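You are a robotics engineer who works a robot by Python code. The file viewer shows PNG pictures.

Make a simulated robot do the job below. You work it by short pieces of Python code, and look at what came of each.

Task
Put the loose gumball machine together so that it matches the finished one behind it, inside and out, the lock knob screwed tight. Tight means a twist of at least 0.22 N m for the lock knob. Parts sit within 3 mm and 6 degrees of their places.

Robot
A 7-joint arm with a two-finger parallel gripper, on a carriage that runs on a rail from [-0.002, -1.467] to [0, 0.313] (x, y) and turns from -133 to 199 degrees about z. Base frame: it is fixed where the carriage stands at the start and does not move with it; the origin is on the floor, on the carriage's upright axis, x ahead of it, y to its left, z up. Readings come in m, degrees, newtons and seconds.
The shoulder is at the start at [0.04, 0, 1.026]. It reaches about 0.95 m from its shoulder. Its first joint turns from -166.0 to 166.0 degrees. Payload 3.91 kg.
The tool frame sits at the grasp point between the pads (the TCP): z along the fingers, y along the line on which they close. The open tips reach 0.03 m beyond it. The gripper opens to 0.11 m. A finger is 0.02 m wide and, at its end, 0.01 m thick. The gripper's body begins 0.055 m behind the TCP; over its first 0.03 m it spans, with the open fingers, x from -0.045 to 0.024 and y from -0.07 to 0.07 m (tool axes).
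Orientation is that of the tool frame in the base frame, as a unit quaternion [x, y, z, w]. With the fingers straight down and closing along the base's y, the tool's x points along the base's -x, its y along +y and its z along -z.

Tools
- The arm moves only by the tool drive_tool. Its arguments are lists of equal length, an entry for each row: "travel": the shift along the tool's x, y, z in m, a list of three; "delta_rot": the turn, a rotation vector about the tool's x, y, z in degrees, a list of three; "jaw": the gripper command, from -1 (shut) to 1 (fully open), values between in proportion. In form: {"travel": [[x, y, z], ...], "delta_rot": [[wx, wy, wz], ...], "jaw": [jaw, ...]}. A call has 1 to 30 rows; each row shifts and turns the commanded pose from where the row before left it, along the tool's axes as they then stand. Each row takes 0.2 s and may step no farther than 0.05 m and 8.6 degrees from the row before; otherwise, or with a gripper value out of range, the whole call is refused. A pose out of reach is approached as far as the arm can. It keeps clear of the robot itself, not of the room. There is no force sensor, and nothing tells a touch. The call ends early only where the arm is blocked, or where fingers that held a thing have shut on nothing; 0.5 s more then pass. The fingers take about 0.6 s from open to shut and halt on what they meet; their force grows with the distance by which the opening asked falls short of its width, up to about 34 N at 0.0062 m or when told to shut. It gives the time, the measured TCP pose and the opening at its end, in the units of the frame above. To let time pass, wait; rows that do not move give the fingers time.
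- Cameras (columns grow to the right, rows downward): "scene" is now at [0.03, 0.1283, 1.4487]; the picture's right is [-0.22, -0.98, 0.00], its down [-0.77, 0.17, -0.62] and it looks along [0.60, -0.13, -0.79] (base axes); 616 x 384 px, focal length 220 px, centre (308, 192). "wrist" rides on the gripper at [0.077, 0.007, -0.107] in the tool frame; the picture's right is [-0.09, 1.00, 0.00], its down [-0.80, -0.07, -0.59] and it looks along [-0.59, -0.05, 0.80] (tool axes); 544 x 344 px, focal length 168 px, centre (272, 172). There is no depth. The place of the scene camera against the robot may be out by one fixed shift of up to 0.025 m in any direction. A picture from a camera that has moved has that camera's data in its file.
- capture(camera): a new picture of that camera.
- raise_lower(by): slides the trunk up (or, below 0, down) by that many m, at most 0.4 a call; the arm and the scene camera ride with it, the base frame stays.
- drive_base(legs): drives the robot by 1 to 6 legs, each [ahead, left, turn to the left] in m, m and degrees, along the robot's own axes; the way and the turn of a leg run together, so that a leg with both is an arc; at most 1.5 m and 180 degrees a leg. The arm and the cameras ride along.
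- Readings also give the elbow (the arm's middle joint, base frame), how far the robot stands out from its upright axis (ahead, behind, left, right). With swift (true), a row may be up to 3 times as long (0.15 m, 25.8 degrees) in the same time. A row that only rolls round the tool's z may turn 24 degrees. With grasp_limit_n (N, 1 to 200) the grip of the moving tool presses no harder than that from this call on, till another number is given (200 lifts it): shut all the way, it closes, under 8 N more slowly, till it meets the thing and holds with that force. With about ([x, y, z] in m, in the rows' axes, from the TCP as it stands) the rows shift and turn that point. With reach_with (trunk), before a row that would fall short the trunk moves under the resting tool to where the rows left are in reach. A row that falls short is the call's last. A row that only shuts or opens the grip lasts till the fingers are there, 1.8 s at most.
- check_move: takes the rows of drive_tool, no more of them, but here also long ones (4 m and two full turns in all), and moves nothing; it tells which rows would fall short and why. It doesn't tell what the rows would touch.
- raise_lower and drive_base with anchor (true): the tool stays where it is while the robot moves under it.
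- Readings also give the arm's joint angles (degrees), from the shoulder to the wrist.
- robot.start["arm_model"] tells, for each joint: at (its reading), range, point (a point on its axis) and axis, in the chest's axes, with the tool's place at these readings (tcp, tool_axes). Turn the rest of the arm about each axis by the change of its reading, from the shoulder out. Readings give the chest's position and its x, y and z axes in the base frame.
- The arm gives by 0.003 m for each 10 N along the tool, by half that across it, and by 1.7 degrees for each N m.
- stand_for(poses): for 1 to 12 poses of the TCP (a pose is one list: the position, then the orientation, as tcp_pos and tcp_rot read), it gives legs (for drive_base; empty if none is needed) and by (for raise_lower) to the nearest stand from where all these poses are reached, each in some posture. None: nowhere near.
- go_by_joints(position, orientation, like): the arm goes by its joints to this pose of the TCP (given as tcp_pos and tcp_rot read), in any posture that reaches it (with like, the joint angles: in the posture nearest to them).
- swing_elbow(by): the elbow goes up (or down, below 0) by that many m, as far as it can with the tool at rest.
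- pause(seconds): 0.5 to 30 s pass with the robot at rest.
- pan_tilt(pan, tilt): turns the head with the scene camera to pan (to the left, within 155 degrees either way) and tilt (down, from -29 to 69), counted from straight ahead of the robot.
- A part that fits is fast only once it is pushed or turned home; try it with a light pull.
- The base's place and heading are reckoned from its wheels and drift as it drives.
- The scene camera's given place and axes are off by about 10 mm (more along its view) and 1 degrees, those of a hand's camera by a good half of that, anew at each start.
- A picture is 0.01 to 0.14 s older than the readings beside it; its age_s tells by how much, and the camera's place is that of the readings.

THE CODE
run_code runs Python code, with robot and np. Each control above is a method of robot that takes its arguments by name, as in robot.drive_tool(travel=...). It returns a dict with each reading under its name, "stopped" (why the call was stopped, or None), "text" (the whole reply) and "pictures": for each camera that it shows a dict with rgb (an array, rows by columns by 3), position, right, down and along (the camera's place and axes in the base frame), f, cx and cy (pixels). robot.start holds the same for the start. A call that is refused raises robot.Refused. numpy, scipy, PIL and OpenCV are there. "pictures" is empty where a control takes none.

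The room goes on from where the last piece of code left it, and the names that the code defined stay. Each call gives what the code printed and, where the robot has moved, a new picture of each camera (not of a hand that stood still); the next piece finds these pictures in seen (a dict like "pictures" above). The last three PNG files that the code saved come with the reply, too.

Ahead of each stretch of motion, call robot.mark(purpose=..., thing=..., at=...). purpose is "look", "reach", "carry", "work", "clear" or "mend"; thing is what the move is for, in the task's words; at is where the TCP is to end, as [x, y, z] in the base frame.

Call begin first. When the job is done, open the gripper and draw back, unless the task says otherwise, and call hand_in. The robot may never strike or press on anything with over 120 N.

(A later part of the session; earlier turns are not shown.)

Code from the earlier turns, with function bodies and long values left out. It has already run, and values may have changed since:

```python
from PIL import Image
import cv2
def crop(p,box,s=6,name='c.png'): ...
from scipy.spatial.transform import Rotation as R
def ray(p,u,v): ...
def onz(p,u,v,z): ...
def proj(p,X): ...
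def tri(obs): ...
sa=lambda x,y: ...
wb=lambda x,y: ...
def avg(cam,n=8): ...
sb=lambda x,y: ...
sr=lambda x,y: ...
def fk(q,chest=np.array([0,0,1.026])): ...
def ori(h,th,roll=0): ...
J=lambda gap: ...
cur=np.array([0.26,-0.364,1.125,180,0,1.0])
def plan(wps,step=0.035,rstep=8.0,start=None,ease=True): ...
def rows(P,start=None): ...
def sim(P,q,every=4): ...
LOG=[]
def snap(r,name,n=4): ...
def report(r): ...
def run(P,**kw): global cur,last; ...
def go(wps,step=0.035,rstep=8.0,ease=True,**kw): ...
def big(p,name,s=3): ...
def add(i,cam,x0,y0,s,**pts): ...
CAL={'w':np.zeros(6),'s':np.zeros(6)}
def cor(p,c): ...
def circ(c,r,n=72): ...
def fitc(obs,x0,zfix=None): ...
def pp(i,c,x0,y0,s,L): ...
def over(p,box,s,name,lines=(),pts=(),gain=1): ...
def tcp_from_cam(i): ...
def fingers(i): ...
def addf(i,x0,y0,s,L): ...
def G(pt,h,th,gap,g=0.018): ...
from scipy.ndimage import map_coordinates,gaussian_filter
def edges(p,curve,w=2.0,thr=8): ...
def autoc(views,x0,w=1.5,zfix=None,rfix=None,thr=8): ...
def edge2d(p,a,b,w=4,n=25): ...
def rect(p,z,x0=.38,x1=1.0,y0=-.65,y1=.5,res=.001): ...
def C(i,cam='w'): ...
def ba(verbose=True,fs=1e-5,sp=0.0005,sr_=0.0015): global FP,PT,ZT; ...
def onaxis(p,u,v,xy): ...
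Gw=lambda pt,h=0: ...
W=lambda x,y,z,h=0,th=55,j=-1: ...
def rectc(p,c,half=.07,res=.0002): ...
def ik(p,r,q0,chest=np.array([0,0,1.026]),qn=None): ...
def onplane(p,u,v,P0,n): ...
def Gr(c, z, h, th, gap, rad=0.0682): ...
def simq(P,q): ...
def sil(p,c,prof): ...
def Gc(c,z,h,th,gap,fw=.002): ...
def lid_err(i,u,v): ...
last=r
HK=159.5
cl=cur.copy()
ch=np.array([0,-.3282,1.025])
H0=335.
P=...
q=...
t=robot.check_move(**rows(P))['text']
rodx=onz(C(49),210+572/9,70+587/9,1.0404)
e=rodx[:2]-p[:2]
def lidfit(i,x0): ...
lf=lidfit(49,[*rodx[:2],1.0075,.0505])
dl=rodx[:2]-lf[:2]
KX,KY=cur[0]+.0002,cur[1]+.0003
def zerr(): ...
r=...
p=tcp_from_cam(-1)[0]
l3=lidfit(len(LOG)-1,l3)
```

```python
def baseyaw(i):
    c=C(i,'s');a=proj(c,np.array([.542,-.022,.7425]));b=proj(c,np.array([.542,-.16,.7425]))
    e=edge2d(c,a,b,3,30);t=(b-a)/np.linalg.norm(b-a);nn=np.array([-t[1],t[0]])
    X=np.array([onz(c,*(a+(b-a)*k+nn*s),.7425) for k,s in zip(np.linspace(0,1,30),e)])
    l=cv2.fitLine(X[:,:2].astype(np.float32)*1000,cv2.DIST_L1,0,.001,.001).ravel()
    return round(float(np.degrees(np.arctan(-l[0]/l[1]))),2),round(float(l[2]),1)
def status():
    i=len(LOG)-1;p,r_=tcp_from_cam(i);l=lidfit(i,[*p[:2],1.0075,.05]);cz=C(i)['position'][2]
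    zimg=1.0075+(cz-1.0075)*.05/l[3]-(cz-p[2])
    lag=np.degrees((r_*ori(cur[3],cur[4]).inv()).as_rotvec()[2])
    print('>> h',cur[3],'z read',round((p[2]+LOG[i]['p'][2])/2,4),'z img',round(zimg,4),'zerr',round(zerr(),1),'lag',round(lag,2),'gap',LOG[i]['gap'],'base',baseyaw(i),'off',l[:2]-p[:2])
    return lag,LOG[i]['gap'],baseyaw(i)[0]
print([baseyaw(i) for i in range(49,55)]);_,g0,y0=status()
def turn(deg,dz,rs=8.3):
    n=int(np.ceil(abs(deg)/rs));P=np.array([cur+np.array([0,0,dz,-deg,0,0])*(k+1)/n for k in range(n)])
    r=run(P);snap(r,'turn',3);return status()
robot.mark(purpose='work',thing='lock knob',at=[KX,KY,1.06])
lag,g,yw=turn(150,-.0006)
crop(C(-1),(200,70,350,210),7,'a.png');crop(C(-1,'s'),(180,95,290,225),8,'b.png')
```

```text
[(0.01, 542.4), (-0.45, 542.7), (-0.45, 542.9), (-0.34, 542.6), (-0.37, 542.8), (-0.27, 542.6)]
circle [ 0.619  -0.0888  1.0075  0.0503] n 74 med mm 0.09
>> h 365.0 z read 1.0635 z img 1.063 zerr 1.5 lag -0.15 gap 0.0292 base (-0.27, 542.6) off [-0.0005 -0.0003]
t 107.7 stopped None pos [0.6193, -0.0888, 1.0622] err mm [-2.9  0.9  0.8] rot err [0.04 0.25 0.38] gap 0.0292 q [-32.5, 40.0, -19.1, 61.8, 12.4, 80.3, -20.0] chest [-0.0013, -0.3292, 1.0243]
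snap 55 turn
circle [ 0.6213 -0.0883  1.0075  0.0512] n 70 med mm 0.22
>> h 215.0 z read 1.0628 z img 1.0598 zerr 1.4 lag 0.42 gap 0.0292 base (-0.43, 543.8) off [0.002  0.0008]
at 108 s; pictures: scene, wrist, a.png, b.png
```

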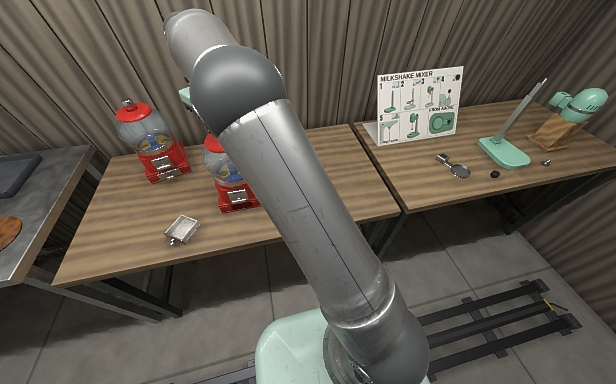

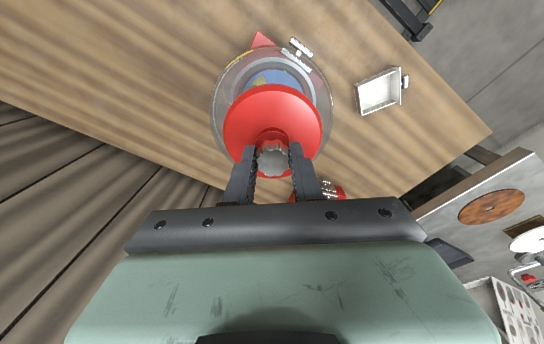

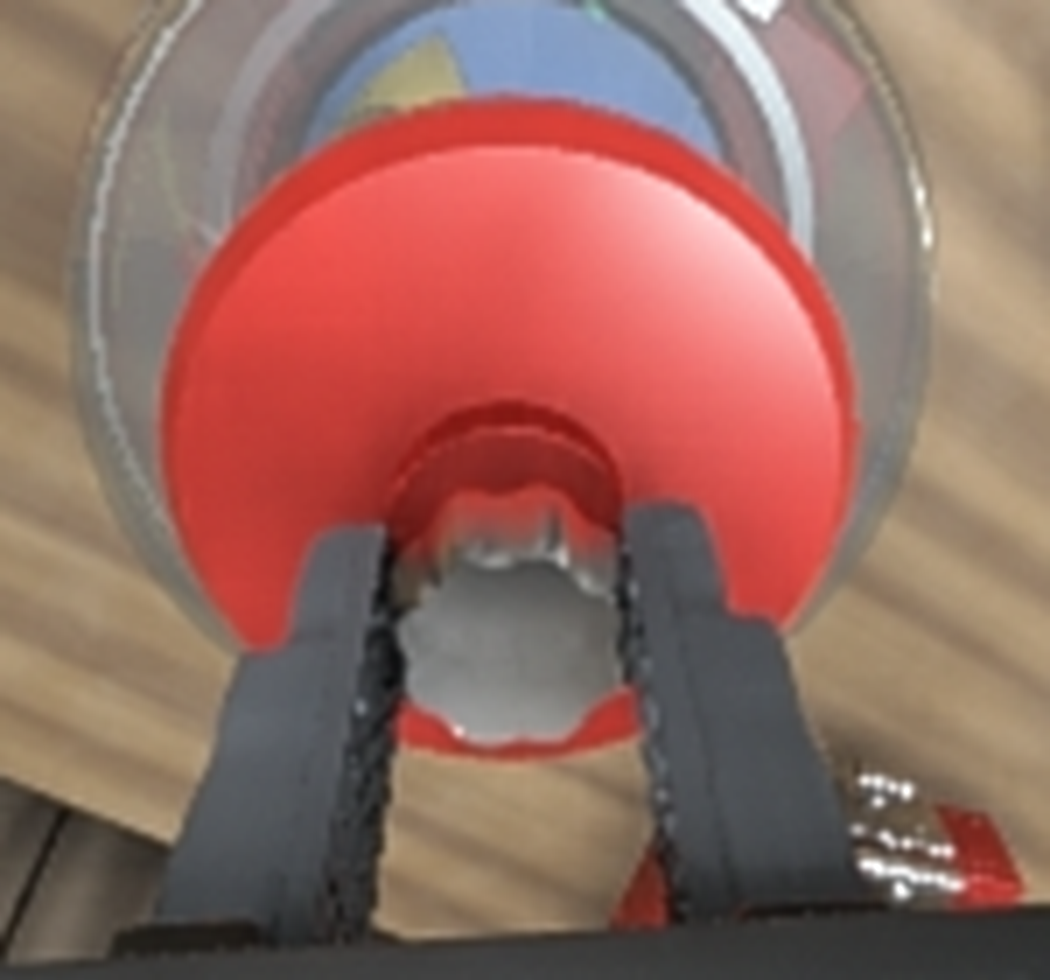

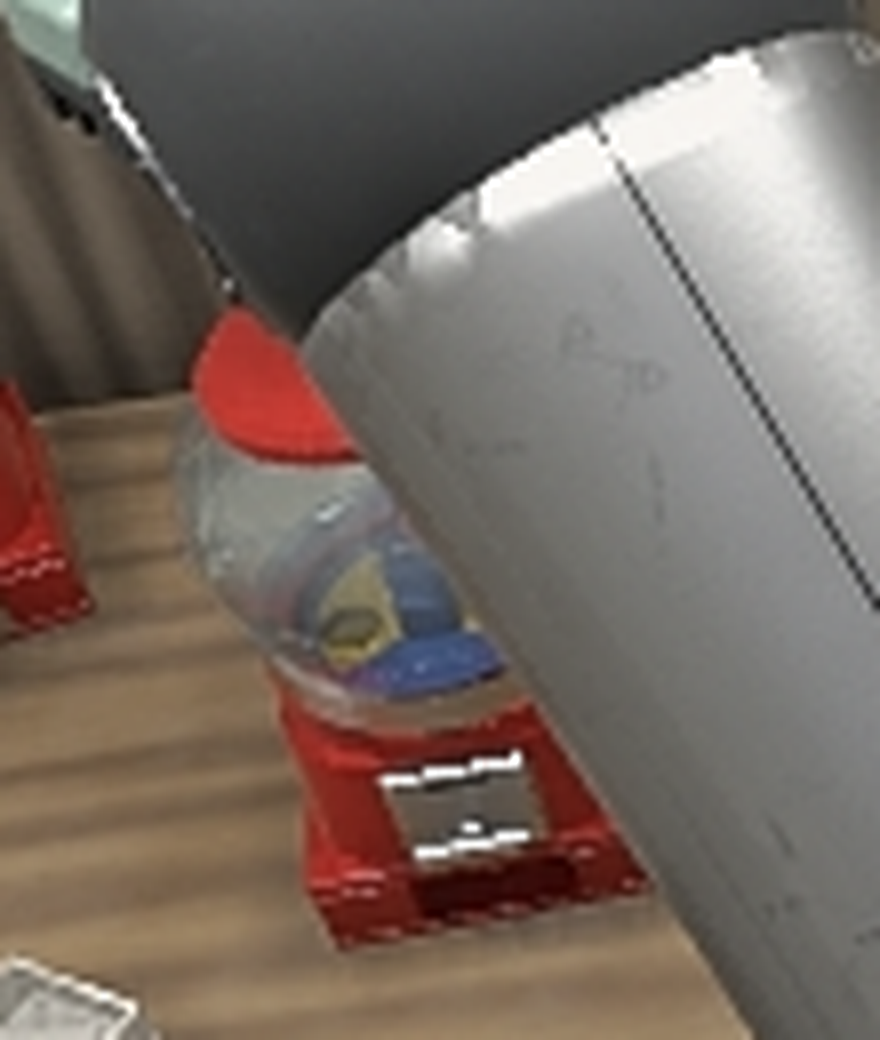

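```python
for k in range(3):
    lag,g,yw=turn(62,-.0003)
    if lag>.95 or g>g0+.0004 or abs(yw-y0)>1.5: break
print(last['text'])
crop(C(-1),(200,70,350,210),7,'a.png');crop(C(-1,'s'),(180,95,290,225),8,'b.png')
```

```text
t 109.6 stopped None pos [0.6198, -0.0881, 1.0626] err mm [-2.4  1.6  1.5] rot err [0.39 0.14 0.07] gap 0.0292 q [-38.9, 41.7, -31.9, 62.3, 21.3, 81.3, 37.4] chest [-0.0003, -0.327, 1.0252]
snap 56 turn
circle [ 0.622  -0.0894  1.0075  0.0511] n 70 med mm 0.26
>> h 153.0 z read 1.0624 z img 1.0588 zerr 1.3 lag 0.26 gap 0.0292 base (-2.04, 541.9) off [ 0.002  -0.0008]
t: 109.6
tcp_pos: [0.6198, -0.0881, 1.0626]
tcp_rot: [0.233, 0.973, 0.003, -0.002]
finger_gap: 0.0292
joint angles: [-38.9, 41.7, -31.9, 62.3, 21.3, 81.3, 37.4]
elbow: [0.2679, -0.168, 1.2897]
joints allow a turn about the tool's z of: [150.0, -230.0]
trunk travel left (down, up): [-0.47, 0.12]
robot x, y, heading: [-0.0009, -0.3288, -0.0]
stands out: [0.667, 0.209, 0.851, 1.349]
chest position: [-0.0003, -0.327, 1.0252]
chest axes: [[1.0, 0.0001, 0.0006], [-0.0001, 1.0, -0.0002], [-0.0006, 0.0002, 1.0]]
head pan, tilt: [-12.5, 51.9]
at 110 s; pictures: scene, wrist, a.png, b.png
```

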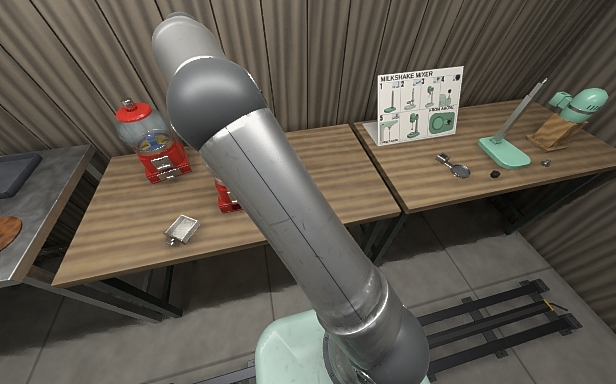

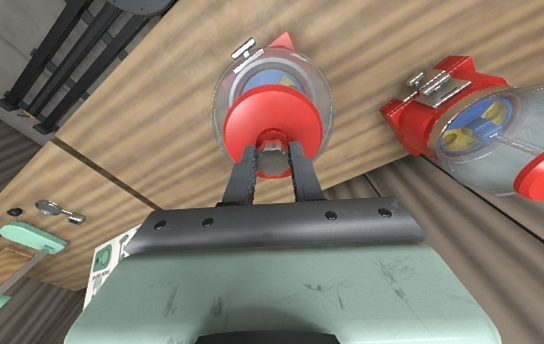

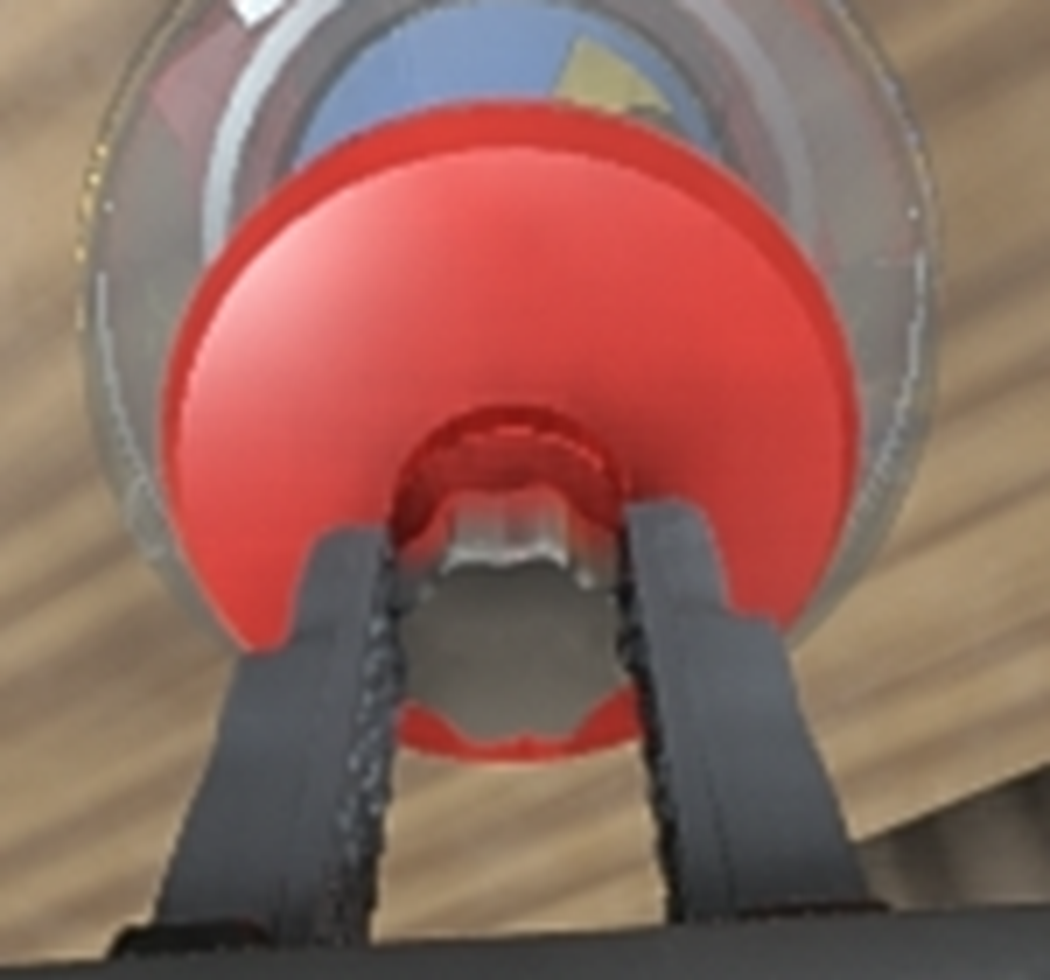

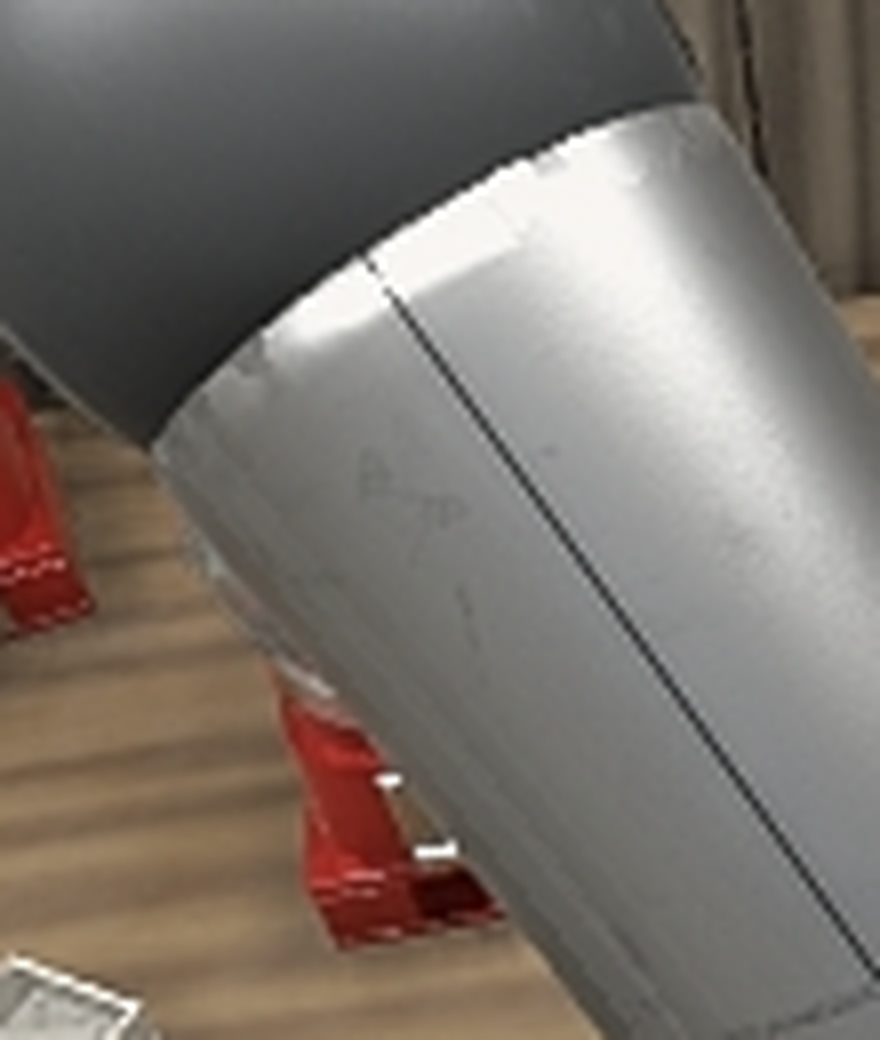

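```python
sq=lambda z,hw=.0775:np.array([[.620+a*hw,-.089+b*hw,z] for a,b in[(1,1),(1,-1),(-1,-1),(-1,1),(1,1)]])
lag,g,yw=turn(62,-.0003)
over(C(-1),(190,15,360,200),6,'a.png',[sq(.789)])
if lag<.55 and g<g0+.0003:
    lag,g,yw=turn(62,-.0003)
    over(C(-1),(190,15,360,200),6,'b.png',[sq(.789)])
print(last['text'])
```

```text
t 111.6 stopped None pos [0.6204, -0.0877, 1.0618] err mm [-1.8  2.   1. ] rot err [ 0.41 -0.08  0.3 ] gap 0.0292 q [-44.6, 44.7, -44.4, 62.3, 30.1, 83.3, 94.8] chest [-0.0002, -0.327, 1.0251]
snap 57 turn
circle [ 0.6202 -0.0891  1.0075  0.05  ] n 71 med mm 0.15
>> h 91.0 z read 1.0617 z img 1.0615 zerr 0.9 lag 0.25 gap 0.0292 base (-0.55, 542.2) off [ 0.0006 -0.0006]
t 113.5 stopped None pos [0.6202, -0.088, 1.0627] err mm [-2.   1.7  2.2] rot err [ 0.31 -0.28  0.29] gap 0.0292 q [-49.3, 48.7, -56.5, 62.6, 39.2, 86.0, 152.1] chest [0.0002, -0.3282, 1.0263]
snap 58 turn
circle [ 0.6196 -0.0886  1.0075  0.0504] n 74 med mm 0.09
>> h 29.0 z read 1.0626 z img 1.0612 zerr 2.1 lag 0.43 gap 0.0292 base (-5.47, 547.9) off [-0.0002 -0.0005]
t: 113.5
tcp_pos: [0.6202, -0.088, 1.0627]
tcp_rot: [0.968, 0.253, 0.003, -0.002]
finger_gap: 0.0292
joint angles: [-49.3, 48.7, -56.5, 62.6, 39.2, 86.0, 152.1]
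elbow: [0.2571, -0.1224, 1.2632]
joints allow a turn about the tool's z of: [20.0, -350.0]
trunk travel left (down, up): [-0.47, 0.12]
robot x, y, heading: [-0.0009, -0.3289, -0.0]
stands out: [0.717, 0.209, 0.851, 1.349]
chest position: [0.0002, -0.3282, 1.0263]
chest axes: [[1.0, -0.0001, 0.0002], [0.0001, 1.0, -0.0002], [-0.0002, 0.0002, 1.0]]
head pan, tilt: [-12.5, 51.9]
at 113 s; pictures: scene, wrist, a.png, b.png
```

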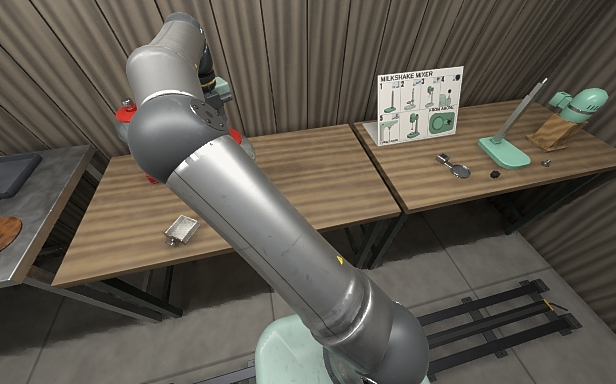

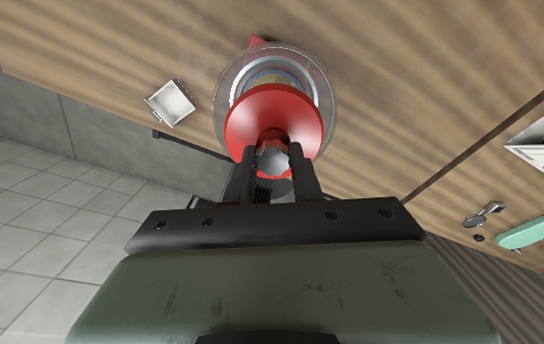

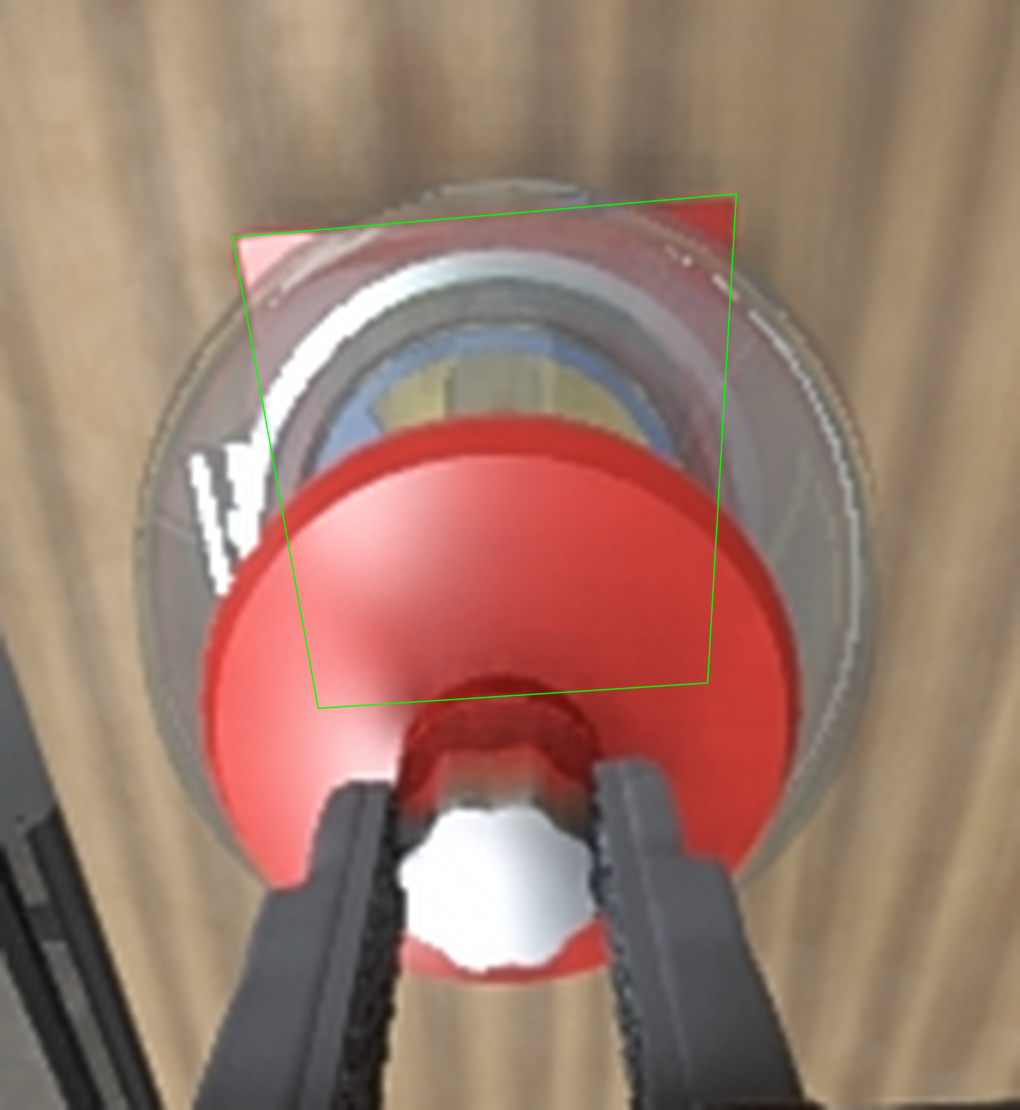

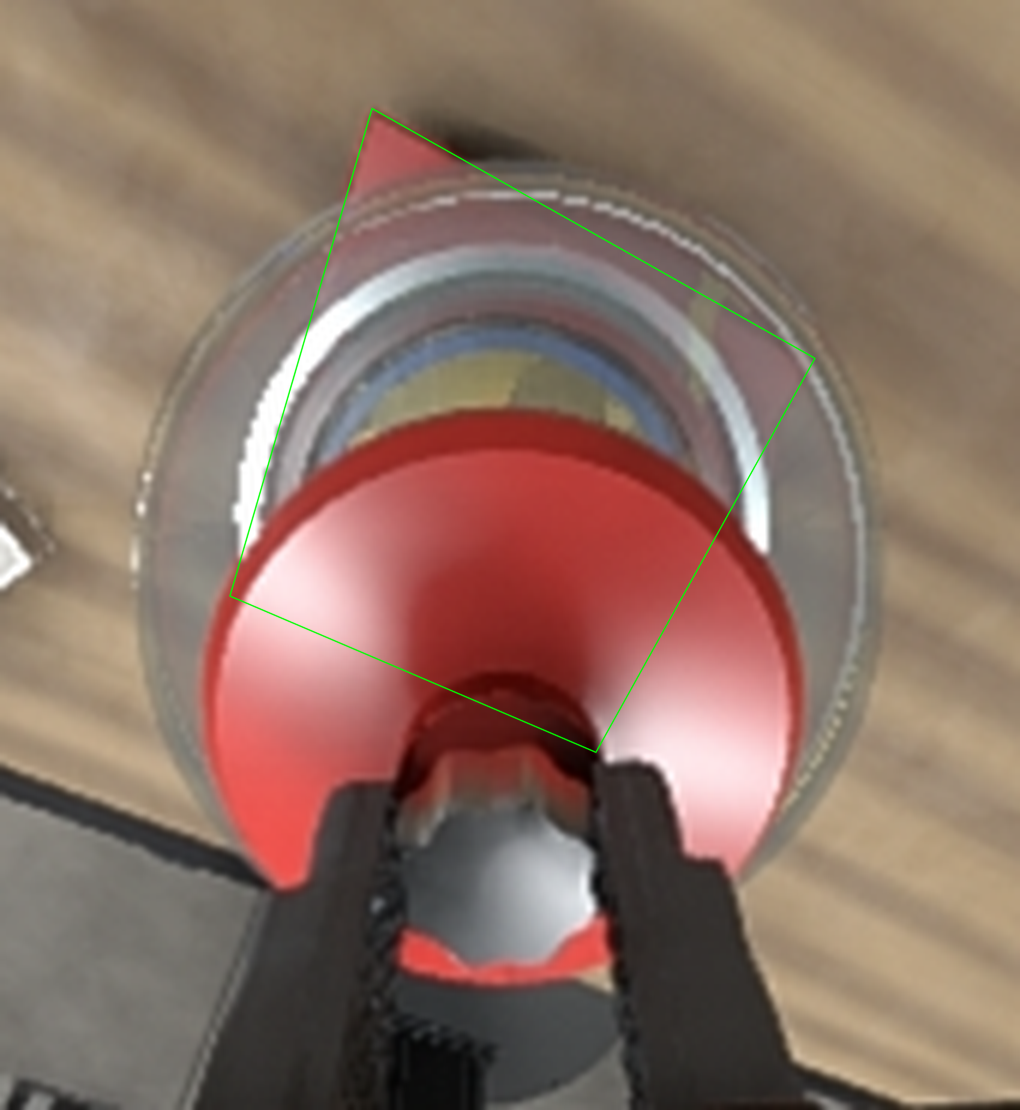

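```python
def regrip(back,z):
    a=cur.copy();a[2]=z;a[5]=J(.043);a[0]-=0
    n=int(np.ceil(back/23.5));P=[a,a]+[a+np.array([0,0,0,back,0,0])*(k+1)/n for k in range(n)]
    b=P[-1].copy();c=b.copy();c[5]=-1
    r=run(np.array(P+[b,c]));snap(r,'regrip',3);return status()
def wyaw(i):
    c=C(i);h=LOG[i]['cmd'][3];im=c['rgb'].astype(float);red=(im[...,0]-im[...,1])/(im[...,0]+20)-0.8*(im[...,1]-im[...,2])/(im[...,0]+20)
    k=np.round((h-45)/90)*90+45;best=[]
    for y in np.arange(-40,15,.5):
        s=0
        for kk in(k-90,k,k+90):
            if abs(kk+y-h)>62: continue
            Rz=R.from_euler('z',kk-45+y,degrees=True);t=np.linspace(.062,.074,6)
            def val(d):
                X=Rz.apply(np.r_[np.c_[t,t*0+d,t*0],np.c_[t*0+d,t,t*0]])+[.62,-.089,.789];uv=proj(c,X)-.5
                return map_coordinates(red,[uv[:,1],uv[:,0]],order=1).mean()
            s=max(s,val(.074)-val(.084))
        best.append((s,y))
    return max(best)[1]
print([wyaw(i) for i in range(49,59)])
baseyaw=lambda i:(wyaw(i),)
lag,g,yw=regrip(315,1.063)
assert abs(g-g0)<.0006
for k in range(7):
    lag,g,yw=turn(45,-.00025)
    if lag>.7 or g>g0+.0003 or abs(yw)>2.5: break
over(C(-1),(190,15,360,200),6,'a.png',[sq(.789)])
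```

```text
[np.float64(0.0), np.float64(1.0), np.float64(-1.0), np.float64(1.0), np.float64(-1.0), np.float64(0.0), np.float64(-0.5), np.float64(-1.0), np.float64(0.0), np.float64(0.0)]
t 118.3 stopped None pos [0.6211, -0.0893, 1.065] err mm [-1.1  0.4  2. ] rot err [ 0.2  -0.26 -0.1 ] gap 0.0292 q [-19.3, 38.9, 5.7, 61.6, -3.5, 79.5, -139.6] chest [-0.0008, -0.3287, 1.0248]
snap 59 regrip
circle [ 0.6207 -0.0878  1.0075  0.0502] n 73 med mm 0.1
>> h 344.0 z read 1.0648 z img 1.0641 zerr 1.8 lag -0.0 gap 0.0292 base (np.float64(1.5),) off [-0.0012  0.0002]
t 119.9 stopped None pos [0.6213, -0.0909, 1.0644] err mm [-0.9 -1.2  1.7] rot err [-0.06 -0.1   0.17] gap 0.0292 q [-23.5, 38.7, -2.2, 61.7, 1.3, 79.5, -97.6] chest [-0.0011, -0.329, 1.0248]
snap 60 turn
circle [ 0.6202 -0.0887  1.0075  0.0504] n 73 med mm 0.09
>> h 299.0 z read 1.0647 z img 1.0637 zerr 2.0 lag 0.25 gap 0.0292 base (np.float64(-1.0),) off [-0.0007  0.0016]
t 121.4 stopped None pos [0.6199, -0.0902, 1.0642] err mm [-2.3 -0.5  1.7] rot err [ 0.07 -0.09 -0.17] gap 0.0292 q [-29.0, 38.9, -12.4, 62.5, 7.9, 79.3, -56.1] chest [-0.0, -0.3269, 1.0259]
snap 61 turn
circle [ 0.6205 -0.0884  1.0075  0.0506] n 70 med mm 0.27
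>> h 254.0 z read 1.064 z img 1.0618 zerr 1.5 lag -0.11 gap 0.0292 base (np.float64(-3.0),) off [0.0016 0.0017]
at 121 s; pictures: scene, wrist, a.png
```

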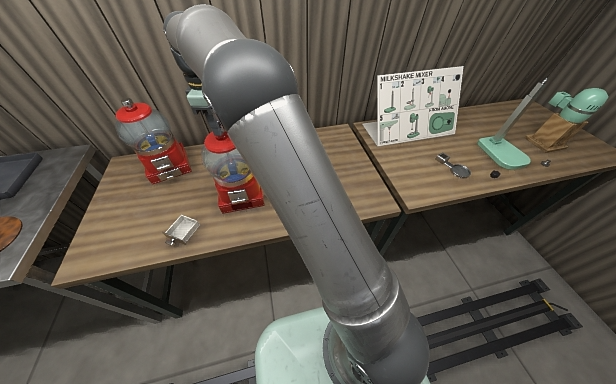

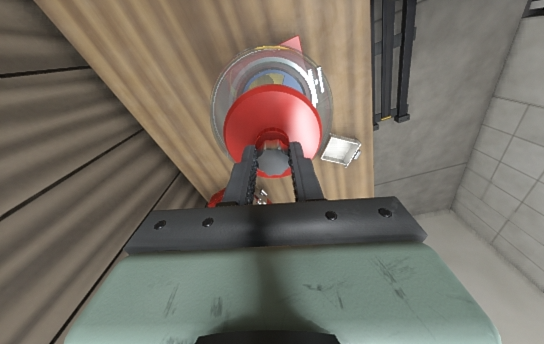

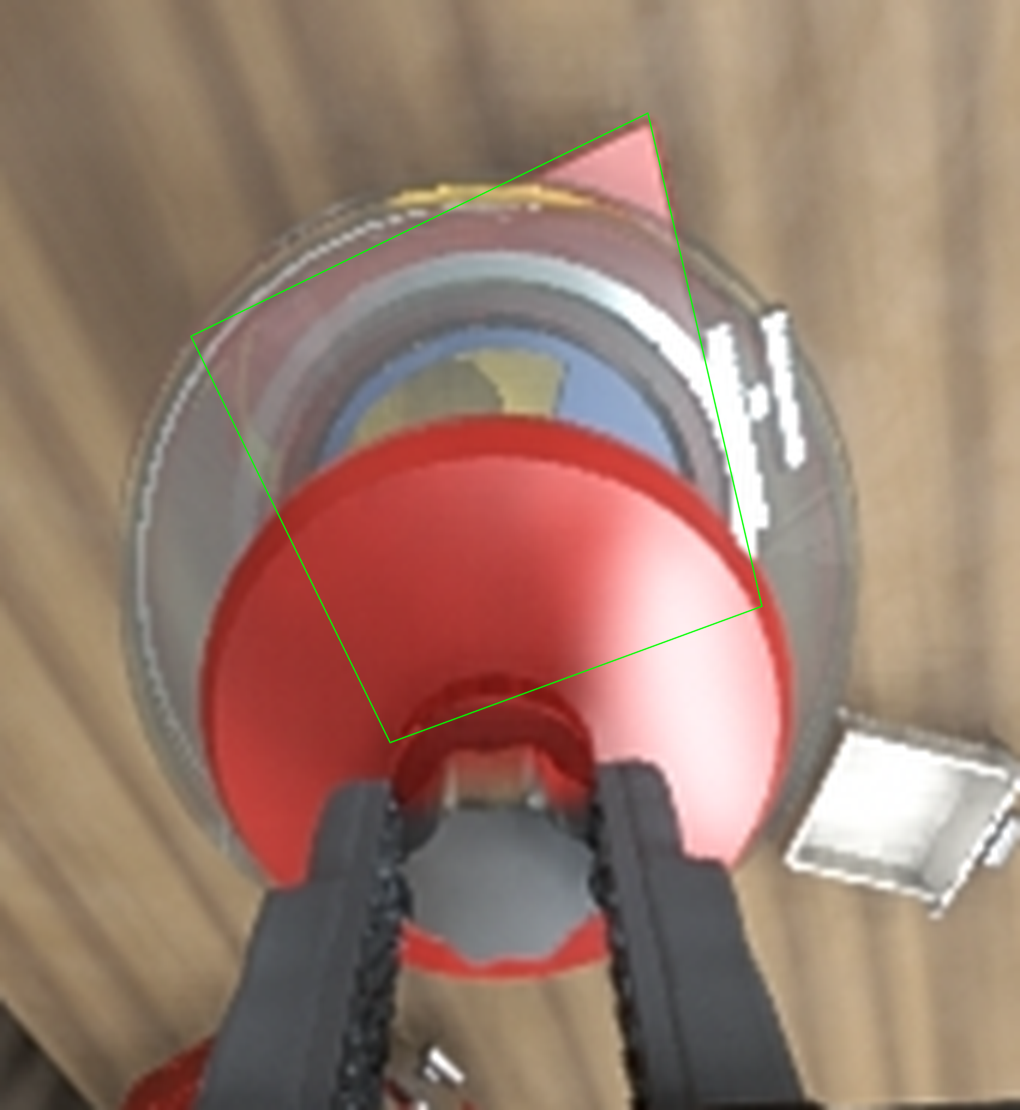

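```python
for k in range(5):
    lag,g,yw=turn(45,-.00025)
    if lag>.7 or g>g0+.0003 or abs(yw)>4.5: break
over(C(-1),(190,15,360,200),6,'a.png',[sq(.789)])
```

```text
t 122.9 stopped None pos [0.6182, -0.0892, 1.0645] err mm [-4.   0.5  2.3] rot err [-0.08 -0.14  0.18] gap 0.0292 q [-33.3, 39.6, -20.2, 62.5, 12.8, 79.9, -14.0] chest [-0.0002, -0.3267, 1.0259]
snap 62 turn
circle [ 0.6208 -0.0885  1.0075  0.051 ] n 71 med mm 0.26
>> h 209.0 z read 1.0639 z img 1.0603 zerr 1.7 lag 0.26 gap 0.0292 base (np.float64(-1.0),) off [0.0026 0.0009]
t 124.4 stopped None pos [0.6193, -0.0877, 1.0649] err mm [-2.9  2.   2.9] rot err [0.24 0.08 0.13] gap 0.0292 q [-38.0, 41.2, -29.7, 62.2, 19.5, 81.2, 27.5] chest [-0.0004, -0.3283, 1.0247]
snap 63 turn
circle [ 0.6231 -0.0884  1.0075  0.0514] n 71 med mm 0.32
>> h 164.0 z read 1.0644 z img 1.0596 zerr 2.4 lag 0.14 gap 0.0292 base (np.float64(-1.5),) off [ 0.0034 -0.001 ]
t 126.0 stopped None pos [0.6196, -0.0871, 1.0641] err mm [-2.6  2.6  2.4] rot err [0.41 0.02 0.17] gap 0.0292 q [-42.4, 43.3, -39.2, 62.1, 26.4, 82.6, 68.8] chest [-0.0001, -0.3282, 1.0245]
snap 64 turn
circle [ 0.6213 -0.089   1.0075  0.0508] n 66 med mm 0.23
>> h 119.0 z read 1.064 z img 1.0614 zerr 2.3 lag 0.22 gap 0.0292 base (np.float64(1.0),) off [ 0.0021 -0.0017]
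t 127.7 stopped None pos [0.6209, -0.0863, 1.0643] err mm [-1.3  3.4  2.8] rot err [ 0.62 -0.25 -0.01] gap 0.0292 q [-45.5, 45.3, -46.7, 62.1, 31.9, 83.8, 111.1] chest [0.0001, -0.3281, 1.0245]
snap 65 turn
circle [ 0.6204 -0.0878  1.0075  0.0509] n 71 med mm 0.21
>> h 74.0 z read 1.064 z img 1.0609 zerr 2.5 lag 0.11 gap 0.0292 base (np.float64(0.0),) off [-0.0001 -0.0021]
t 129.2 stopped None pos [0.6222, -0.0881, 1.064] err mm [0.  1.6 2.8] rot err [ 0.39 -0.14  0.07] gap 0.0292 q [-48.7, 48.4, -55.5, 62.1, 38.5, 86.1, 152.8] chest [-0.0002, -0.3289, 1.0257]
snap 66 turn
circle [ 0.6213 -0.0891  1.0075  0.0502] n 74 med mm 0.1
>> h 29.0 z read 1.0633 z img 1.0622 zerr 2.1 lag 0.06 gap 0.0292 base (np.float64(-1.5),) off [-0.0006 -0.0008]
at 129 s; pictures: scene, wrist, a.png
```

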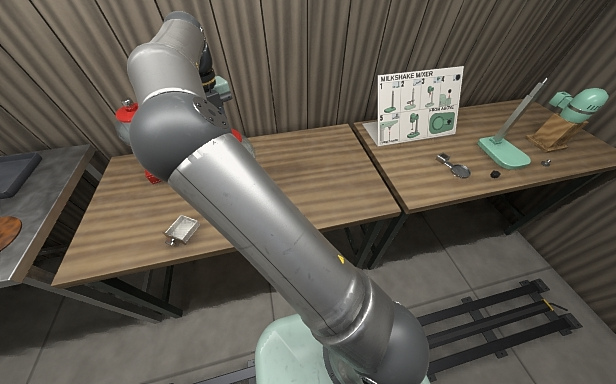

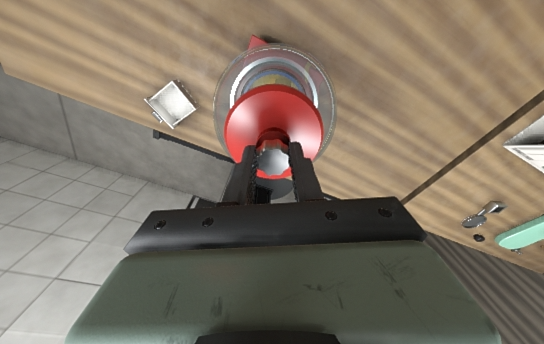

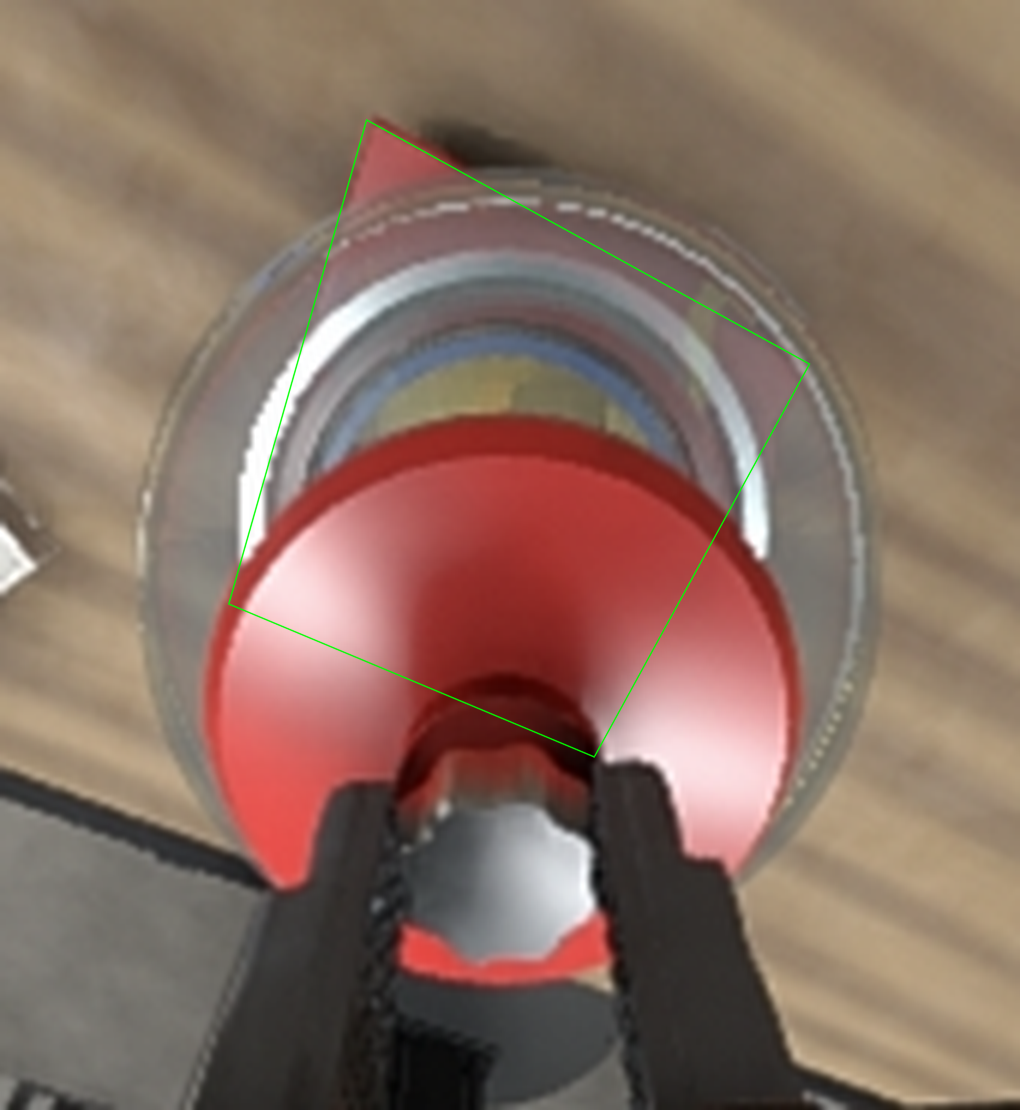

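```python
def regrip(back,z,dx=0,dy=0):
    a=cur.copy();a[2]=z;a[5]=J(.043);a[0]+=dx;a[1]+=dy
    n=int(np.ceil(back/23.5));P=[a,a]+[a+np.array([0,0,0,back,0,0])*(k+1)/n for k in range(n)]
    b=P[-1].copy();c=b.copy();c[5]=-1
    r=run(np.array(P+[b,c]));snap(r,'regrip',3);return status()
lag,g,yw=regrip(315,1.0615,-.0008,.0004)
assert abs(g-g0)<.0006
Image.fromarray(np.hstack([np.array(Image.fromarray(LOG[i]['s']['rgb']).crop((200,112,245,157)).resize((630,630),Image.LANCZOS)) for i in(54,59,len(LOG)-1)])).save('b.png')
for k in range(7):
    lag,g,yw=turn(45,-.0002)
    if lag>.62 or g>g0+.0003 or abs(yw)>4.5: break
over(C(-1),(190,15,360,200),6,'a.png',[sq(.789)])
```

```text
t 134.2 stopped None pos [0.6216, -0.088, 1.064] err mm [0.2 1.3 2.5] rot err [ 0.23 -0.03  0.37] gap 0.0292 q [-19.8, 38.7, 4.7, 62.0, -2.8, 79.2, -140.3] chest [-0.0003, -0.3291, 1.0259]
snap 67 regrip
circle [ 0.6195 -0.0879  1.0075  0.0503] n 73 med mm 0.09
>> h 344.0 z read 1.0643 z img 1.0636 zerr 2.8 lag 0.23 gap 0.0292 base (np.float64(0.5),) off [-0.0002 -0.    ]
t 135.8 stopped None pos [0.6212, -0.0884, 1.0638] err mm [-0.2  0.9  2.5] rot err [-0.02 -0.26  0.07] gap 0.0292 q [-24.2, 38.6, -3.3, 62.2, 2.1, 79.0, -97.9] chest [-0.0004, -0.3293, 1.0259]
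snap 68 turn
circle [ 0.6202 -0.0891  1.0075  0.0501] n 70 med mm 0.16
>> h 299.0 z read 1.0636 z img 1.0632 zerr 2.3 lag 0.11 gap 0.0292 base (np.float64(-1.0),) off [0.0004 0.0001]
t 137.5 stopped None pos [0.6183, -0.0888, 1.0651] err mm [-3.1  0.5  4. ] rot err [ 0.05 -0.25 -0.1 ] gap 0.0292 q [-28.4, 38.9, -11.2, 62.3, 7.0, 79.3, -55.4] chest [-0.0006, -0.3292, 1.0259]
snap 69 turn
circle [ 0.6209 -0.0883  1.0075  0.05  ] n 66 med mm 0.16
>> h 254.0 z read 1.0641 z img 1.063 zerr 3.0 lag -0.21 gap 0.0292 base (np.float64(-1.5),) off [ 0.0006 -0.0001]
t 139.2 stopped None pos [0.618, -0.0884, 1.065] err mm [-3.4  0.9  4.1] rot err [-0.03  0.11 -0.4 ] gap 0.0292 q [-33.5, 40.1, -21.0, 61.9, 13.5, 80.4, -13.9] chest [-0.0006, -0.3292, 1.0261]
snap 70 turn
circle [ 0.6205 -0.0879  1.0075  0.0507] n 70 med mm 0.25
>> h 209.0 z read 1.0645 z img 1.0616 zerr 3.6 lag -0.23 gap 0.0292 base (np.float64(-0.5),) off [0.0014 0.0002]
t 140.7 stopped None pos [0.6192, -0.0881, 1.0629] err mm [-2.2  1.2  2.2] rot err [-0.11  0.02 -0.1 ] gap 0.0292 q [-38.2, 41.3, -30.1, 62.1, 19.5, 81.1, 27.6] chest [-0.0009, -0.3268, 1.0244]
snap 71 turn
circle [ 0.622  -0.0884  1.0075  0.051 ] n 71 med mm 0.24
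>> h 164.0 z read 1.0632 z img 1.0603 zerr 2.5 lag -0.05 gap 0.0292 base (np.float64(-2.0),) off [ 0.002  -0.0005]
t 142.2 stopped None pos [0.6196, -0.0878, 1.0627] err mm [-1.8  1.5  2.2] rot err [ 0.2  -0.12  0.33] gap 0.0292 q [-41.7, 42.9, -37.6, 62.1, 24.9, 82.3, 69.4] chest [-0.0008, -0.3266, 1.0244]
snap 72 turn
circle [ 0.621  -0.0892  1.0075  0.0505] n 69 med mm 0.21
>> h 119.0 z read 1.0631 z img 1.062 zerr 2.6 lag 0.4 gap 0.0292 base (np.float64(-2.5),) off [ 0.0011 -0.0007]
t 143.7 stopped None pos [0.6204, -0.0875, 1.0643] err mm [-1.   1.8  4. ] rot err [ 0.14 -0.18  0.15] gap 0.0292 q [-45.6, 45.4, -46.8, 62.1, 31.7, 84.0, 111.1] chest [-0.0, -0.3283, 1.0245]
snap 73 turn
circle [ 0.6206 -0.0892  1.0075  0.0505] n 70 med mm 0.2
>> h 74.0 z read 1.0634 z img 1.061 zerr 3.1 lag 0.16 gap 0.0292 base (np.float64(-0.5),) off [ 0.0003 -0.0007]
t 145.8 stopped None pos [0.6207, -0.0877, 1.0641] err mm [-0.7  1.6  4. ] rot err [-0.05 -0.25  0.07] gap 0.0292 q [-48.9, 48.3, -55.6, 62.0, 38.2, 86.3, 153.0] chest [0.0009, -0.3272, 1.0255]
snap 74 turn
circle [ 0.6201 -0.089   1.0075  0.0503] n 73 med mm 0.09
>> h 29.0 z read 1.0637 z img 1.0623 zerr 3.6 lag 0.08 gap 0.0292 base (np.float64(-0.5),) off [ 0.0002 -0.0005]
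at 146 s; pictures: scene, wrist, b.png, a.png
```

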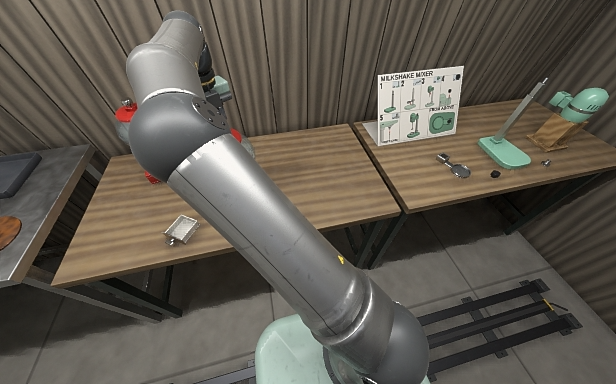

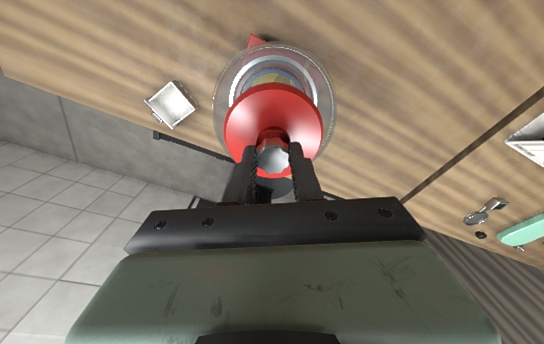

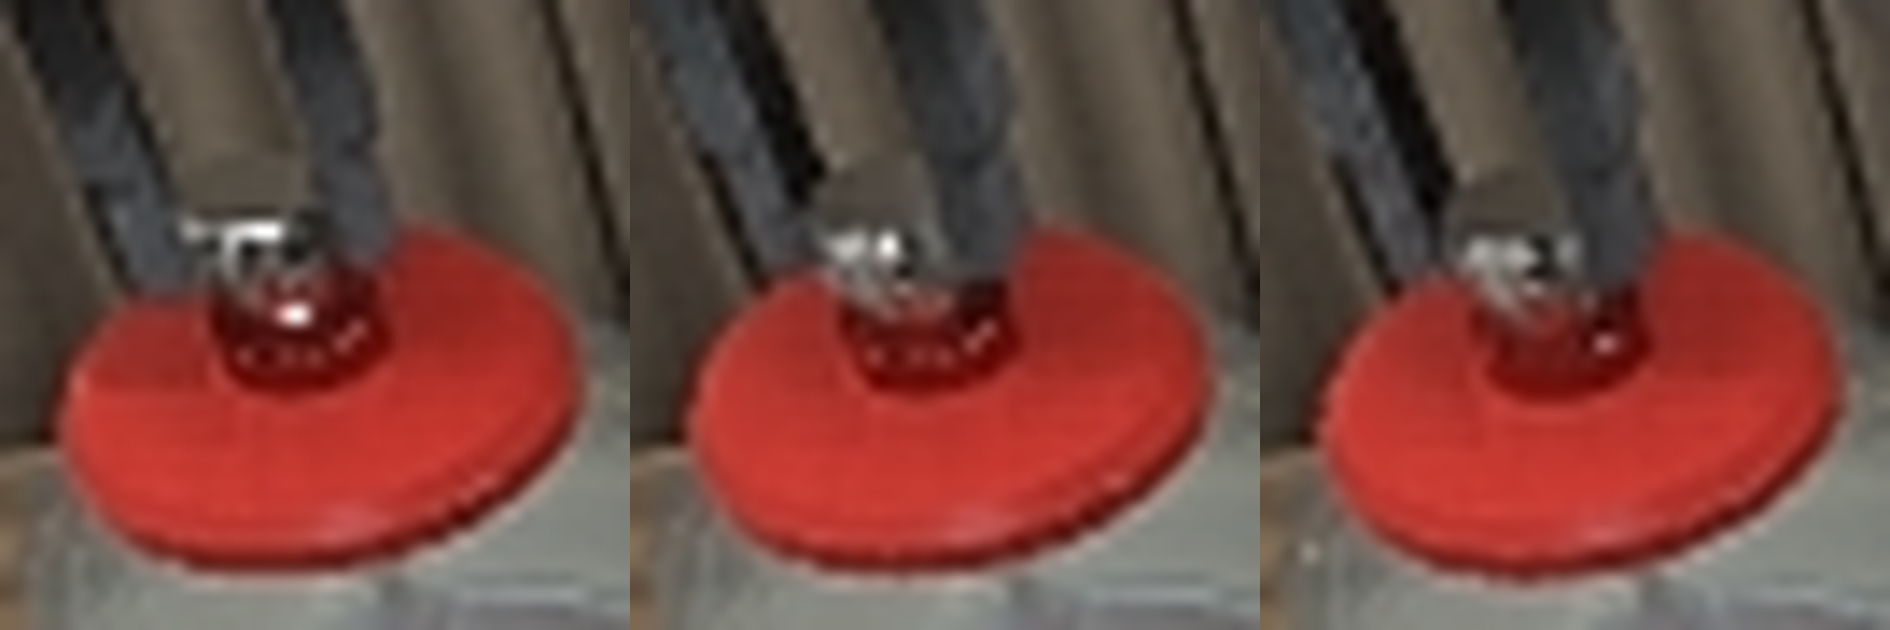

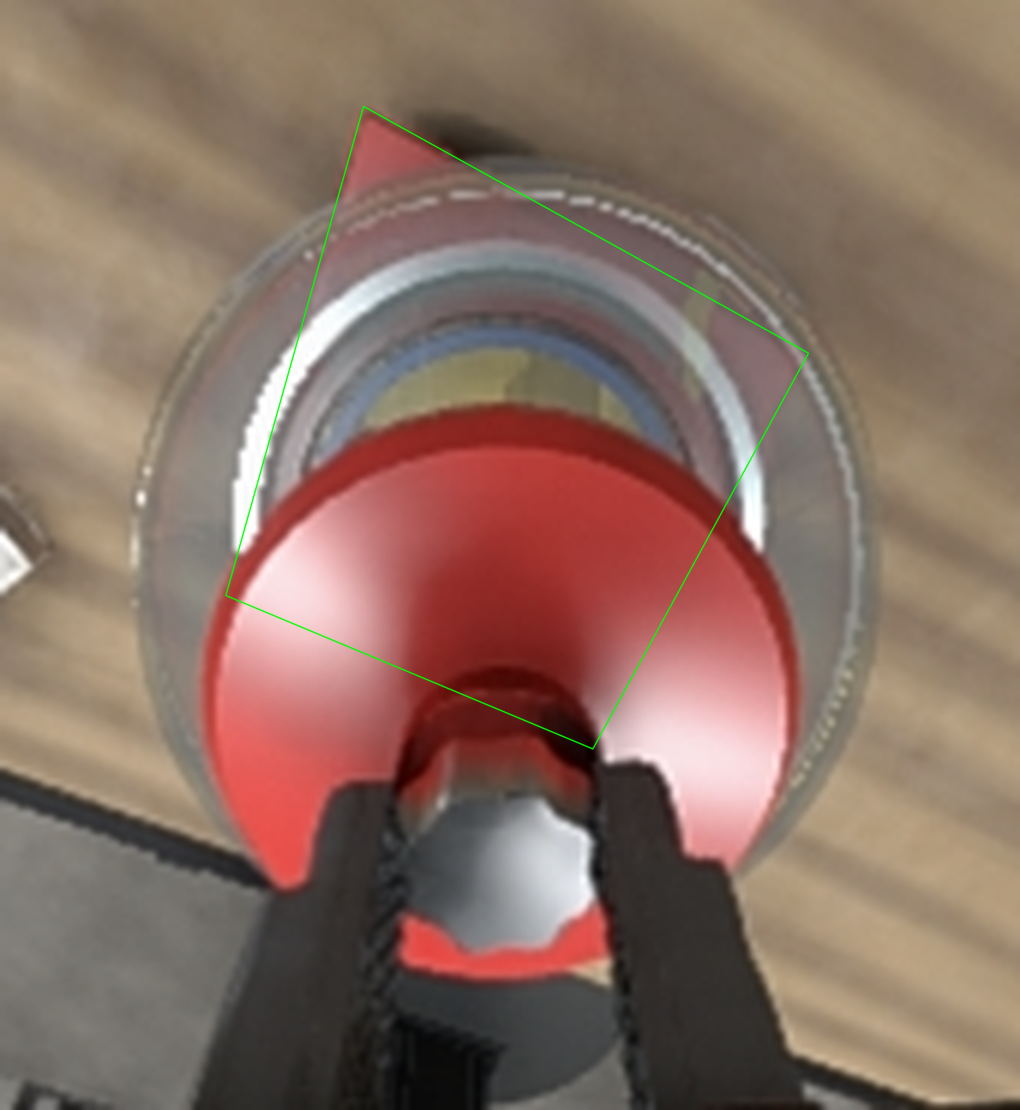

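```python
def knobz(i):
    c=cor(LOG[i]['w'],CAL['w']);p,r_=tcp_from_cam(i);h=LOG[i]['cmd'][3]
    l=autoc([(i,h-110,h+110),(i,h+168,h+192)],[*p[:2],1.0075,.05],1.5,zfix=1.0075)
    im=c['rgb'].astype(float);red=im[...,0]-im[...,1]
    vs=np.arange(168,178,.05);out=[]
    for u in np.arange(268,280,1.):
        f=map_coordinates(red,[vs-.5,vs*0+u-.5],order=1);k=np.argmax(f>f.max()*.5);out.append(vs[k])
    v=np.mean(out);hh=np.radians(h);xy=l[:2]-.0135*np.array([np.cos(hh),np.sin(hh)])
    return v,onaxis(c,273.5,v,xy)[2]
res=[(i,LOG[i]['cmd'][3],*np.round(knobz(i),4)) for i in (50,53,54,58,59,60,66,67,68,74)]
for x in res:print(x)
Image.fromarray(np.hstack([np.array(Image.fromarray(LOG[i]['w']['rgb']).crop((250,120,298,185)).resize((480,650),Image.LANCZOS)) for i in(54,58,66,74)])).save('a.png')
```

```text
circle [ 0.6213 -0.0876  1.0075  0.0496] n 78 med mm 0.09
circle [ 0.6201 -0.09    1.0075  0.05  ] n 82 med mm 0.09
circle [ 0.6188 -0.0887  1.0075  0.0504] n 80 med mm 0.1
circle [ 0.6195 -0.0886  1.0075  0.0505] n 80 med mm 0.1
circle [ 0.6205 -0.0877  1.0075  0.0502] n 78 med mm 0.11
circle [ 0.6203 -0.0888  1.0075  0.0503] n 79 med mm 0.09
circle [ 0.6214 -0.0891  1.0075  0.0501] n 78 med mm 0.09
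circle [ 0.6196 -0.0878  1.0075  0.0503] n 81 med mm 0.09
circle [ 0.6203 -0.0894  1.0075  0.0499] n 77 med mm 0.1
circle [ 0.6201 -0.089   1.0075  0.0503] n 81 med mm 0.1
(50, np.float64(365.0), np.float64(176.9708), np.float64(1.0697))
(53, np.float64(365.0), np.float64(175.0125), np.float64(1.0513))
(54, np.float64(365.0), np.float64(175.275), np.float64(1.0498))
(58, np.float64(29.0), np.float64(175.6), np.float64(1.0489))
(59, np.float64(344.0), np.float64(174.9), np.float64(1.0489))
(60, np.float64(299.0), np.float64(175.3), np.float64(1.0496))
(66, np.float64(29.0), np.float64(175.0), np.float64(1.0477))
(67, np.float64(344.0), np.float64(173.3792), np.float64(1.0483))
(68, np.float64(299.0), np.float64(174.0708), np.float64(1.0487))
(74, np.float64(29.0), np.float64(173.3458), np.float64(1.0468))
at 146 s; pictures: a.png
```

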